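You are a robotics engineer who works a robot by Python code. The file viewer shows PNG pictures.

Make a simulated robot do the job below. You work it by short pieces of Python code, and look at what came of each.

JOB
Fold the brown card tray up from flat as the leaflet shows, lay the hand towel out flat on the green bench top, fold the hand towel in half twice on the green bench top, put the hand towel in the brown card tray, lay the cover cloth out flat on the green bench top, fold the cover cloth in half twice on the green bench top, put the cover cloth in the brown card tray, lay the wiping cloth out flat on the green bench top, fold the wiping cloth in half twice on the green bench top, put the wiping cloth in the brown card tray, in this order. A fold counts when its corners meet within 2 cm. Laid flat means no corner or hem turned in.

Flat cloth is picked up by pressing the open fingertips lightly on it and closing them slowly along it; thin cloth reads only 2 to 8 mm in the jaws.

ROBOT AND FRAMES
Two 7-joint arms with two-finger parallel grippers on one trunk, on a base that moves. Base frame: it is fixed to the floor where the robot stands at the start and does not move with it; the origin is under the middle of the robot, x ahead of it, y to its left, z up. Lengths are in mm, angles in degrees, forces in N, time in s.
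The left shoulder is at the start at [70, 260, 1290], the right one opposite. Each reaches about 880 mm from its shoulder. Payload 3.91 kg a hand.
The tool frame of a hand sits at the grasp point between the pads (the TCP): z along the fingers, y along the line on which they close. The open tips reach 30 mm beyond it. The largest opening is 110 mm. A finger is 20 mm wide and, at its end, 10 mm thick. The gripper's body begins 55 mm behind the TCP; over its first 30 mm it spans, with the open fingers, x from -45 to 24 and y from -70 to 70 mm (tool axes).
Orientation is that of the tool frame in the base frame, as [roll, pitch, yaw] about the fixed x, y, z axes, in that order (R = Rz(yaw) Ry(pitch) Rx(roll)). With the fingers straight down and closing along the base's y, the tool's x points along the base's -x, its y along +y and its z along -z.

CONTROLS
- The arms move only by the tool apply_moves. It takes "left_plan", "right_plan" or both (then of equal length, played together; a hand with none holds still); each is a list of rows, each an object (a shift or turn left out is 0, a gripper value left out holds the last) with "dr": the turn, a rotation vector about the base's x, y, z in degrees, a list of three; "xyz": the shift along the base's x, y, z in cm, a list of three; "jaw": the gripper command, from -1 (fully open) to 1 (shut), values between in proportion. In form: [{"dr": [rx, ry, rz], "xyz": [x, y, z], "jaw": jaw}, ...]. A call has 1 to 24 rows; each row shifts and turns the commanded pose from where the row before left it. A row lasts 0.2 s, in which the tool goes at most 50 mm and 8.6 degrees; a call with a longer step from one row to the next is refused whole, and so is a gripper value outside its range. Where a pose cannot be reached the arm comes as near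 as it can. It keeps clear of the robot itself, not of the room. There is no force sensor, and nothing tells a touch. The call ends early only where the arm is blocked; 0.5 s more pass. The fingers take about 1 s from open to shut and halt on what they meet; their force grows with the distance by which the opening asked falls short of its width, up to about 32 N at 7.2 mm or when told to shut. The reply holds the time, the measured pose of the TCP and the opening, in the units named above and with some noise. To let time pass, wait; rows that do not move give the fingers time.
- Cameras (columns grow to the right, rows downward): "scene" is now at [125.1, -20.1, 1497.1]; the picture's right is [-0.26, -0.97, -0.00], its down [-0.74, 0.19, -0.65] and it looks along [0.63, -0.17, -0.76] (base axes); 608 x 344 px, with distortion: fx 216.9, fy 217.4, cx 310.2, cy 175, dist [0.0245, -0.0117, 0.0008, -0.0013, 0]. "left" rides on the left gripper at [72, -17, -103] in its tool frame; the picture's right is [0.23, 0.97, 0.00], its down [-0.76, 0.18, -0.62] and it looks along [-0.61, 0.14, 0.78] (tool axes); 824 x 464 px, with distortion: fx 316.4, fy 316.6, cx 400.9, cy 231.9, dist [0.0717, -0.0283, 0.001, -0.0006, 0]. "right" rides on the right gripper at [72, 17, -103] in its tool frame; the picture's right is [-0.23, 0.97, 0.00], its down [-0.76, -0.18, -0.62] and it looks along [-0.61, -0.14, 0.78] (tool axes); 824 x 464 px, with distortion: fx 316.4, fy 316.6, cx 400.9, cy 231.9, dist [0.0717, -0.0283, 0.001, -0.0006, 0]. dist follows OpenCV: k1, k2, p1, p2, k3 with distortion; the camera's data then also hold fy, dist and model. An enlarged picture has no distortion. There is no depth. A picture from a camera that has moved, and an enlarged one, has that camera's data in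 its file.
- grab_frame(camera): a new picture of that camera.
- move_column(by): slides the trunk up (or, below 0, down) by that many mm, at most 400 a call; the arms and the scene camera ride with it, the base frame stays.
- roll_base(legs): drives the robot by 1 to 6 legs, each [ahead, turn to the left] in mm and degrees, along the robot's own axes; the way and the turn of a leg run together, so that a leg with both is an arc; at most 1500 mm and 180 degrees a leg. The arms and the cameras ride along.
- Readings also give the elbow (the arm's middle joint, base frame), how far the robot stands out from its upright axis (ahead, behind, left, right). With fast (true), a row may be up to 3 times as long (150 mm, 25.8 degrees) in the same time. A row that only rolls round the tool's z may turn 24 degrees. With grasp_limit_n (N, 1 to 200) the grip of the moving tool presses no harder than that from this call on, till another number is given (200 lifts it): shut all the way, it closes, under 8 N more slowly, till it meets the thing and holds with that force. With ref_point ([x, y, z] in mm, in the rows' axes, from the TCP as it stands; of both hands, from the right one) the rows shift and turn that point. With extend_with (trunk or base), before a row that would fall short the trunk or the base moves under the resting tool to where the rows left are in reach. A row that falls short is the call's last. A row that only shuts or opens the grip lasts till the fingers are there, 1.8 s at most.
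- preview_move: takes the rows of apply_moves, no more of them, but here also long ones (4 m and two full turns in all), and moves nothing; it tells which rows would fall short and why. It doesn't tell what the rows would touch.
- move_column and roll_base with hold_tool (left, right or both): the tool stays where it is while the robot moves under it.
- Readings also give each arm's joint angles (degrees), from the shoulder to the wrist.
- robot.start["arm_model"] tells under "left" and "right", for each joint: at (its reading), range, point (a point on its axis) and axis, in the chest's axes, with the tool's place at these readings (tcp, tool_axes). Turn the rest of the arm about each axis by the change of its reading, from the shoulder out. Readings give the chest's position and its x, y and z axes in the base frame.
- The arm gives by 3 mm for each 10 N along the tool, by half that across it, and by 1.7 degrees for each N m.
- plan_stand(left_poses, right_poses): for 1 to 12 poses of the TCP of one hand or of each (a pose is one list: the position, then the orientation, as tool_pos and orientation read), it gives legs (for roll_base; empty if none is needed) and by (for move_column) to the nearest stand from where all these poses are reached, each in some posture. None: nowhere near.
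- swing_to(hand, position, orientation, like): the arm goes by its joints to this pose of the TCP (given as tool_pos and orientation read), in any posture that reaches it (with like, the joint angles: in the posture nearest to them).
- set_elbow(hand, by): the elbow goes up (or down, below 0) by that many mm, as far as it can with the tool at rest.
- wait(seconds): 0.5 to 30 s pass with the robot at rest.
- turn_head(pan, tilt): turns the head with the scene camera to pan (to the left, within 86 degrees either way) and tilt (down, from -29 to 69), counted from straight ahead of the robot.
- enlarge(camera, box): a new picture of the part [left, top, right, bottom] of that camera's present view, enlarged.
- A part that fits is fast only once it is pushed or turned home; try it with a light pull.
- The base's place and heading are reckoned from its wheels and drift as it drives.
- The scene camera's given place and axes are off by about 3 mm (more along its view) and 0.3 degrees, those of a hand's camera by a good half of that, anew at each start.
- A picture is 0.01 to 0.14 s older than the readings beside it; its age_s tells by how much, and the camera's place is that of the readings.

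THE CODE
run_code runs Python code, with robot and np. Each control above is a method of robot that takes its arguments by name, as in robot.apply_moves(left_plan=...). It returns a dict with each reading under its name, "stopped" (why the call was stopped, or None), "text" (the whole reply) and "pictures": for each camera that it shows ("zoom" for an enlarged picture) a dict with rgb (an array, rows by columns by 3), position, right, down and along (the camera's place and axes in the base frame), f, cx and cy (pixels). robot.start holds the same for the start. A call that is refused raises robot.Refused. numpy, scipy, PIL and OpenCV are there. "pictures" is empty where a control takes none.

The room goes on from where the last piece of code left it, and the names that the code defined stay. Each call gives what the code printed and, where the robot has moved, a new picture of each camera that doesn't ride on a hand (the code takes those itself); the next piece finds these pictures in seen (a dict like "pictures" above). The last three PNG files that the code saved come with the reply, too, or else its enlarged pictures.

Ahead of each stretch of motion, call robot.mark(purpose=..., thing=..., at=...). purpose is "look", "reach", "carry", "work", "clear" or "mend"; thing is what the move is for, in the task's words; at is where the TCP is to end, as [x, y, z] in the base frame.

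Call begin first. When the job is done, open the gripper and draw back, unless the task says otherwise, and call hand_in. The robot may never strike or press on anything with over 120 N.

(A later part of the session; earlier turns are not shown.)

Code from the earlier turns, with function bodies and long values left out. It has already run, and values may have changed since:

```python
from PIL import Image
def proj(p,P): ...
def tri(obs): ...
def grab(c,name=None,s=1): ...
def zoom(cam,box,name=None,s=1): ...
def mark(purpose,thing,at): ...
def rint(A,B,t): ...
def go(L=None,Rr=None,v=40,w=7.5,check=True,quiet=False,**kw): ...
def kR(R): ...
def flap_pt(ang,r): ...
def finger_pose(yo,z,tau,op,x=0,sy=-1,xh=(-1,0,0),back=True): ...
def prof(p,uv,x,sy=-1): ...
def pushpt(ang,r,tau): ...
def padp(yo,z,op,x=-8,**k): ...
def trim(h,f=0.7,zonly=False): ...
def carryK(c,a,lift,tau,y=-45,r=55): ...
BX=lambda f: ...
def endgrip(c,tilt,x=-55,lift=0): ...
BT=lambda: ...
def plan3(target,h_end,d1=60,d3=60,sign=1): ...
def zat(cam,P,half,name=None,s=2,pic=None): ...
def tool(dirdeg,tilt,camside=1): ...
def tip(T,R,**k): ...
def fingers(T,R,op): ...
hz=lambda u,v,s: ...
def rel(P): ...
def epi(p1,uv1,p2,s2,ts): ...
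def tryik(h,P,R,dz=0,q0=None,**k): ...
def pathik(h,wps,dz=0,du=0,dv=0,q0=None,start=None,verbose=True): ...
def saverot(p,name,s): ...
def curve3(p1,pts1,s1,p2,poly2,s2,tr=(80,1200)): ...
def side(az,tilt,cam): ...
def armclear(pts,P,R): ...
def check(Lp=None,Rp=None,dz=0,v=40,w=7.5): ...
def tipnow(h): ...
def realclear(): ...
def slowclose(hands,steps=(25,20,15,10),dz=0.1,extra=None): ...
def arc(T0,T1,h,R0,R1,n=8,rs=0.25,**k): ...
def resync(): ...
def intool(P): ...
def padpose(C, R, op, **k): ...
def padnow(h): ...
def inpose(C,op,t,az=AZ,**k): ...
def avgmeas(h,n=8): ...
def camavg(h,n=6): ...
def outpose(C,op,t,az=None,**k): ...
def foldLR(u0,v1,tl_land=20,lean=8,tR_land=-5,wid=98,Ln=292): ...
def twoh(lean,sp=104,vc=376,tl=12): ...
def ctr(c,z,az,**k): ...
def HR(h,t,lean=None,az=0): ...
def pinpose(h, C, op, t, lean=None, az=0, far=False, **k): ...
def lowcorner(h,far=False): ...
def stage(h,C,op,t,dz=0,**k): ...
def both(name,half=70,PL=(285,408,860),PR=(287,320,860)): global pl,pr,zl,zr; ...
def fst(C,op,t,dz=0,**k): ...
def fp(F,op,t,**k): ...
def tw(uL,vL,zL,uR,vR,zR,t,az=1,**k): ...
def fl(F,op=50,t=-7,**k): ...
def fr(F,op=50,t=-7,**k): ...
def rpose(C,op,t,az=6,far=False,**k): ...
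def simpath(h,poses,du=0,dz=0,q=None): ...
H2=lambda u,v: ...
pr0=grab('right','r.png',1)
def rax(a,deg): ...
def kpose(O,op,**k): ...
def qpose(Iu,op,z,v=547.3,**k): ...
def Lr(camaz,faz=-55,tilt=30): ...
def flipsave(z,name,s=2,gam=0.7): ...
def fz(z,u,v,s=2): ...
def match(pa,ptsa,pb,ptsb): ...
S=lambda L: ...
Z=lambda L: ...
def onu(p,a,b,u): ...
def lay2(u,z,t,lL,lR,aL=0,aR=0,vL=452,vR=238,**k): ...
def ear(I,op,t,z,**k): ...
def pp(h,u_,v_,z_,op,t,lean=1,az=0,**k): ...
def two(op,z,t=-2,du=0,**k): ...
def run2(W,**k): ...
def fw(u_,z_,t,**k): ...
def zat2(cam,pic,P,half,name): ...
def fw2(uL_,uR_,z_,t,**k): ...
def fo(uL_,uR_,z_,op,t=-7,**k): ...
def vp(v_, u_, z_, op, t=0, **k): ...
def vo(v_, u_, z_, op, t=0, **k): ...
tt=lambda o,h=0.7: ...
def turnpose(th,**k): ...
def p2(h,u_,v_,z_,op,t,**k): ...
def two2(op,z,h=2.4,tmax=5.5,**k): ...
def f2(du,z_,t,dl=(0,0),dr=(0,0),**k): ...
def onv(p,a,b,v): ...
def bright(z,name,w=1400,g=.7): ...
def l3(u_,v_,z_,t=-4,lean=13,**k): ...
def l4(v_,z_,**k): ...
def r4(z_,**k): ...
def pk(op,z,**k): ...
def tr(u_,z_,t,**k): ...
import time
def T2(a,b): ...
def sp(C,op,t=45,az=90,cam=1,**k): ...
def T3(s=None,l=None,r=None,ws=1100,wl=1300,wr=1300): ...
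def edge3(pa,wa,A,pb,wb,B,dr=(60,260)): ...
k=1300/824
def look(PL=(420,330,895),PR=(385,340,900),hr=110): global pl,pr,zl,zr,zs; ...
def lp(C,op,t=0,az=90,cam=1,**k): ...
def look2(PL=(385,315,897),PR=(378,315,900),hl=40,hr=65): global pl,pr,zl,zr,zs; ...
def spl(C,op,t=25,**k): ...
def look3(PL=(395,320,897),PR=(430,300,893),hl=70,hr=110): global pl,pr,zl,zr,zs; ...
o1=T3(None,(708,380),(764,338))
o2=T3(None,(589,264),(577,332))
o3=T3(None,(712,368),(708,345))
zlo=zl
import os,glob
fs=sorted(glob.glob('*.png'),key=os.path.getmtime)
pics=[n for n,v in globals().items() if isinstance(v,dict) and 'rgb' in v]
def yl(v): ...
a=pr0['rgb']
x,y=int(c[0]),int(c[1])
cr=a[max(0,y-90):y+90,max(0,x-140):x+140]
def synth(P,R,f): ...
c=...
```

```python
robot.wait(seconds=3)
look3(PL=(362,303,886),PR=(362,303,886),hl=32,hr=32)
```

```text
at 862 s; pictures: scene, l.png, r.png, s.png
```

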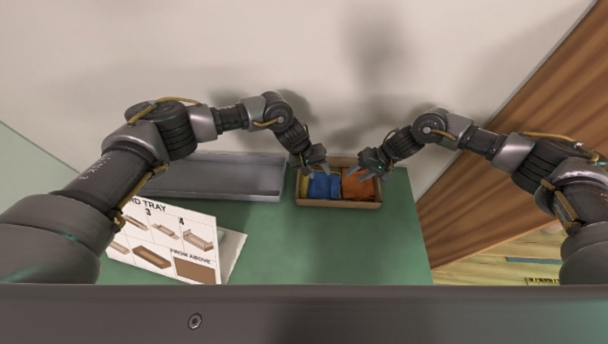

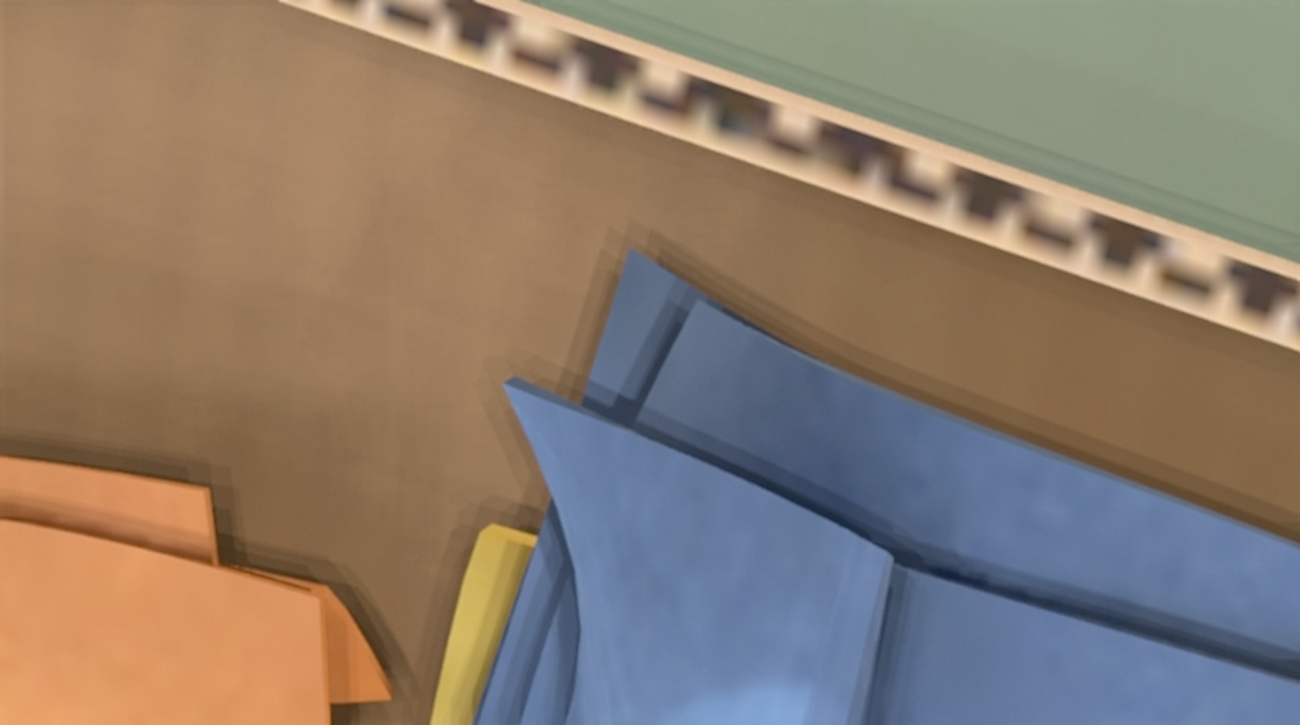

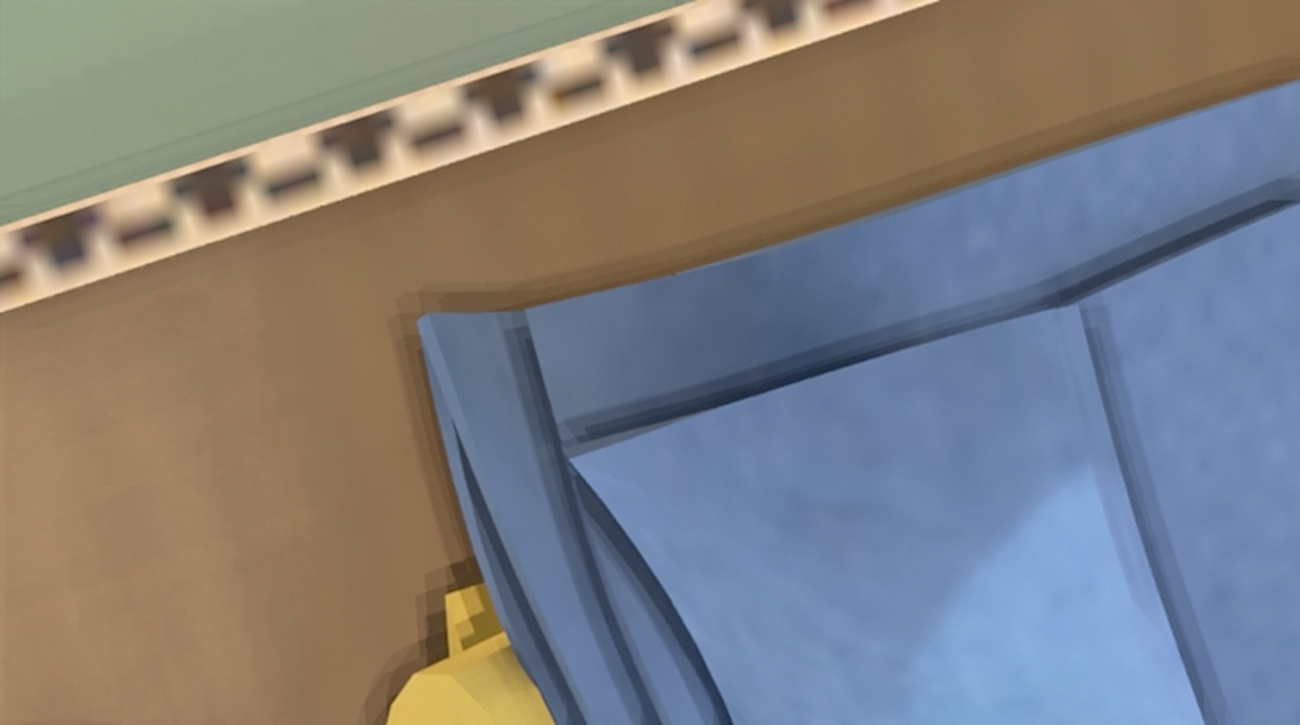

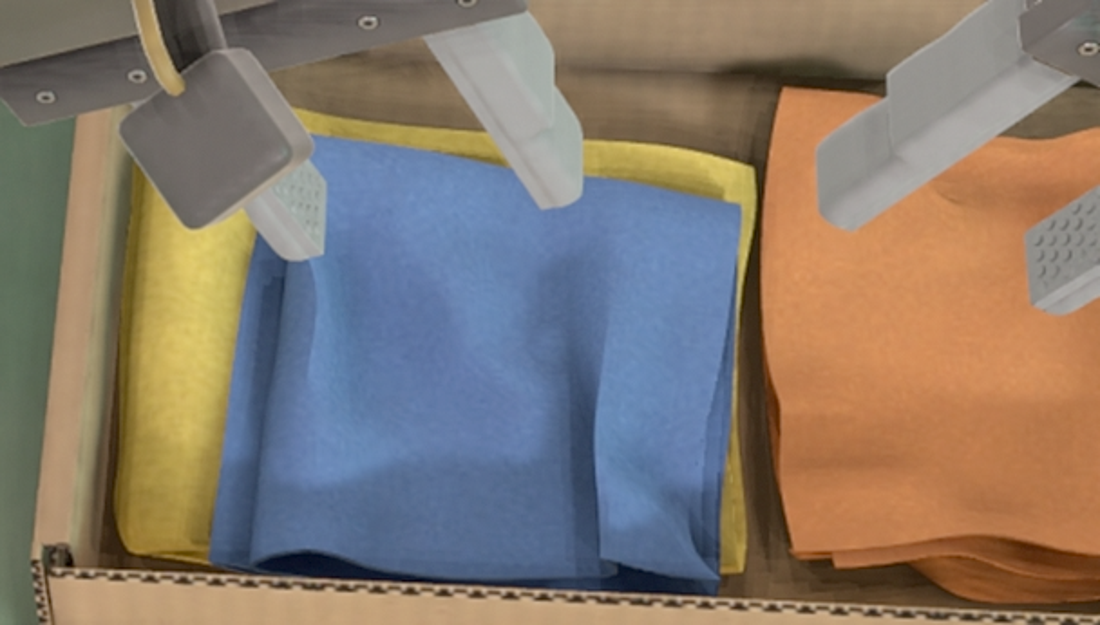

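```python
WL=[dict(p=np.array([325,430,1085.]),R=side(-90,24,-1),j=-1)]
WR=[dict(p=np.array([325,250,1075.]),R=side(90,20,1),j=-1)]
check(WL,WR)
WL2=[dict(p=np.array([325,470,1085.]),R=side(-90,24,-1),j=-1)]
WR2=[dict(p=np.array([325,235,1060.]),R=side(90,14,1),j=-1)]
check(WL2,WR2)
```

```text
left rows 3 err 0 margin 7 leaf 150 shelf 568 bodyz 1065 q [73, 21, -85, 105, -68, -11, 165] elb [ 270.  766. 1325.]
right rows 3 err 0 margin 9 leaf 355 shelf 51 bodyz 1046 q [71, 37, -85, 113, -70, -11, 163] elb [ 261.  -66. 1331.]
every row is in reach
left rows 4 err 0 margin 10 leaf 121 shelf 574 bodyz 1060 q [73, 27, -85, 107, -68, -9, 162] elb [ 256.  802. 1329.]
right rows 4 err 0 margin 7 leaf 360 shelf 53 bodyz 1038 q [73, 35, -89, 112, -73, -13, 165] elb [ 269.  -55. 1338.]
every row is in reach
at 862 s; pictures: scene
```

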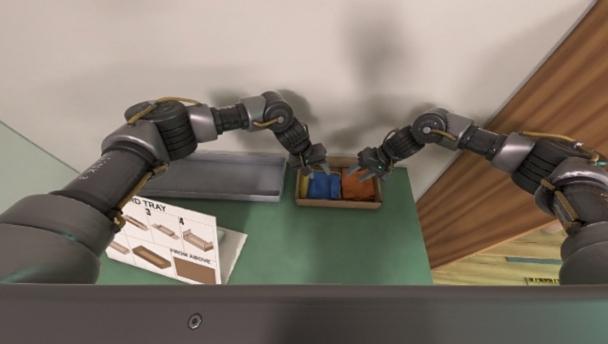

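```python
WL=[dict(p=np.array([320,490,1090.]),R=rint(side(-90,24,-1),HR('left',20,5),.55),j=-1)]
WR=[dict(p=np.array([320,240,1070.]),R=rint(side(90,32,1),HR('right',20,5),.55),j=-1)]
check(WL,WR)
```

```text
left rows 8 err 0 margin 16 leaf 94 shelf 563 bodyz 1055 q [87, 20, -104, 114, -68, -16, 130] elb [ 287.  761. 1406.]
right rows 8 err 0 margin 17 leaf 342 shelf 55 bodyz 1029 q [80, 34, -98, 118, -67, -18, 122] elb [ 279.  -50. 1368.]
every row is in reach
at 862 s; pictures: scene
```

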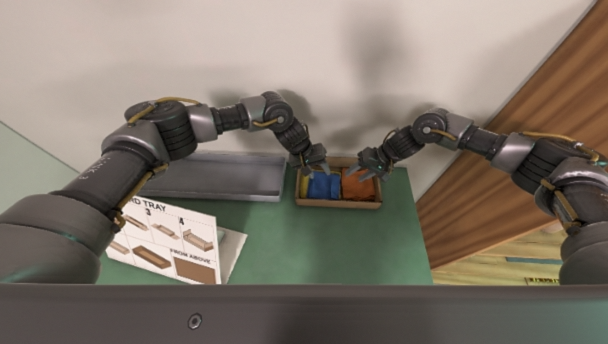

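```python
mark('clear','brown card tray',(320,240,1070))
go(WL,WR); realclear()
pl=grab('left'); pr=grab('right')
z=zoom('scene',[285,145,395,215]); bright(z,'s.png',1200,.8)
Image.fromarray(np.vstack([pl['rgb'],pr['rgb']])).save('h.png')
z=zoom('scene',[60,120,440,300]); bright(z,'w.png',1200,.9)
```

```text
left at [ 319.8  489.5 1093.6] err [-0.2 -0.5  3.6] ang 0.2 open 109.9 q [86, 21, -101, 114, -70, -16, 129] elb [ 287.  764. 1400.]
right at [ 319.5  241.6 1075.2] err [-0.5  1.6  5.2] ang 0.4 open 109.9 q [77, 34, -94, 118, -71, -19, 122] elb [ 276.  -53. 1356.]
left leaf/shelf/bodyz [  96.  639. 1142.]
right leaf/shelf/bodyz [ 341.   73. 1118.]
at 865 s; pictures: scene, s.png, h.png, w.png
```

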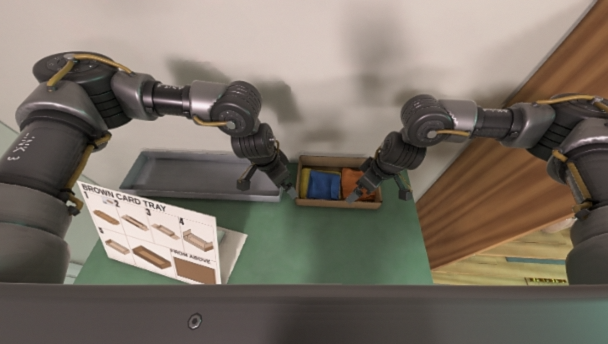

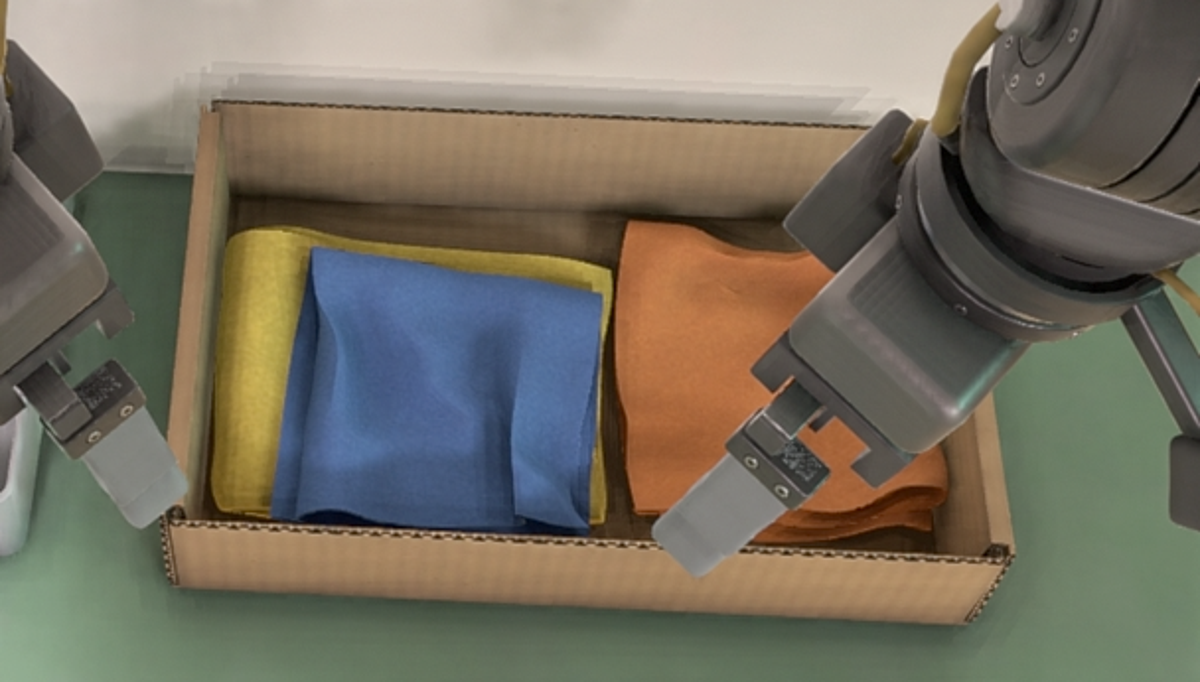

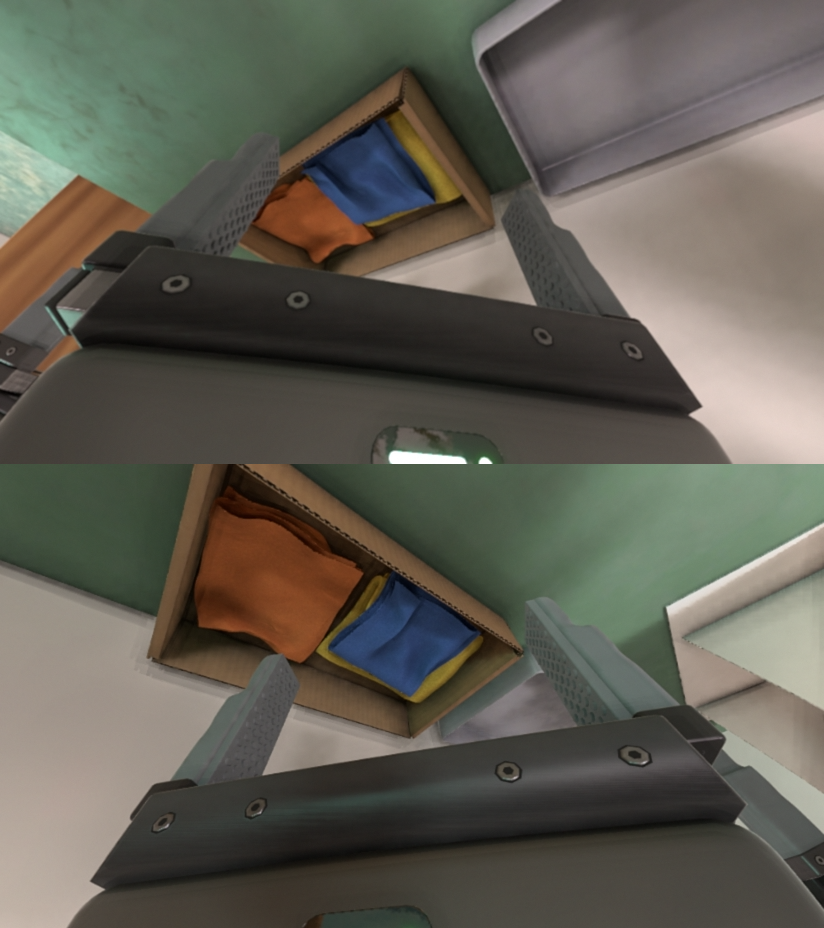

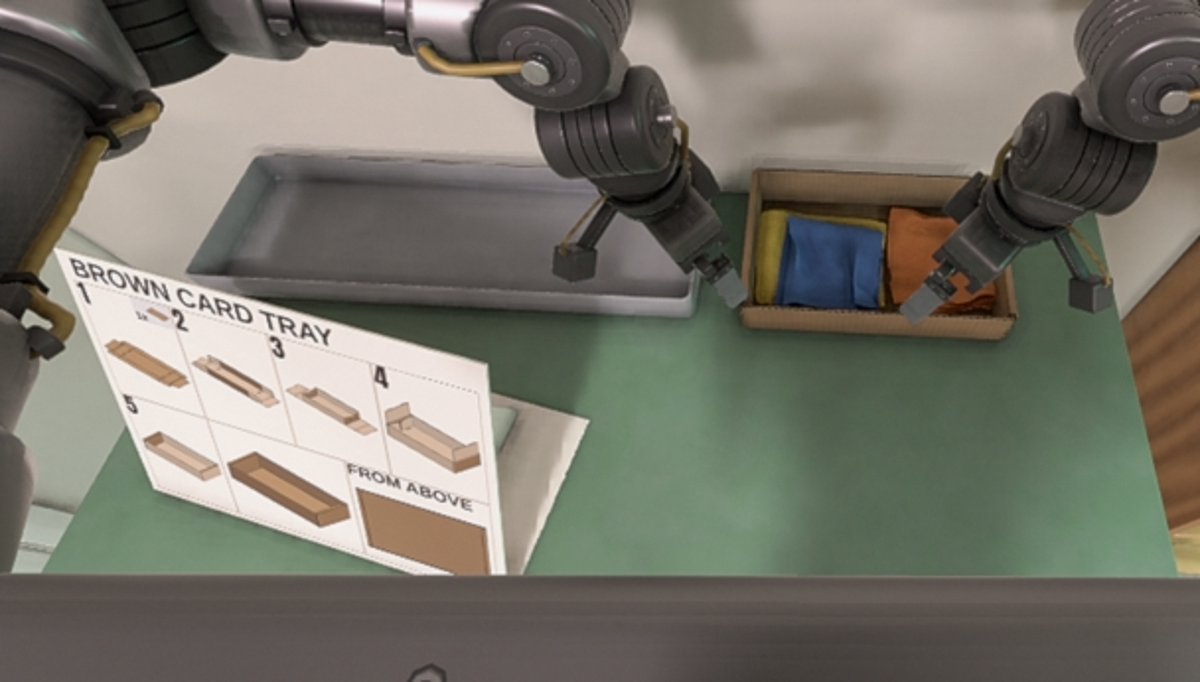

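Request:
hand_in()

```text
Handed in.
```

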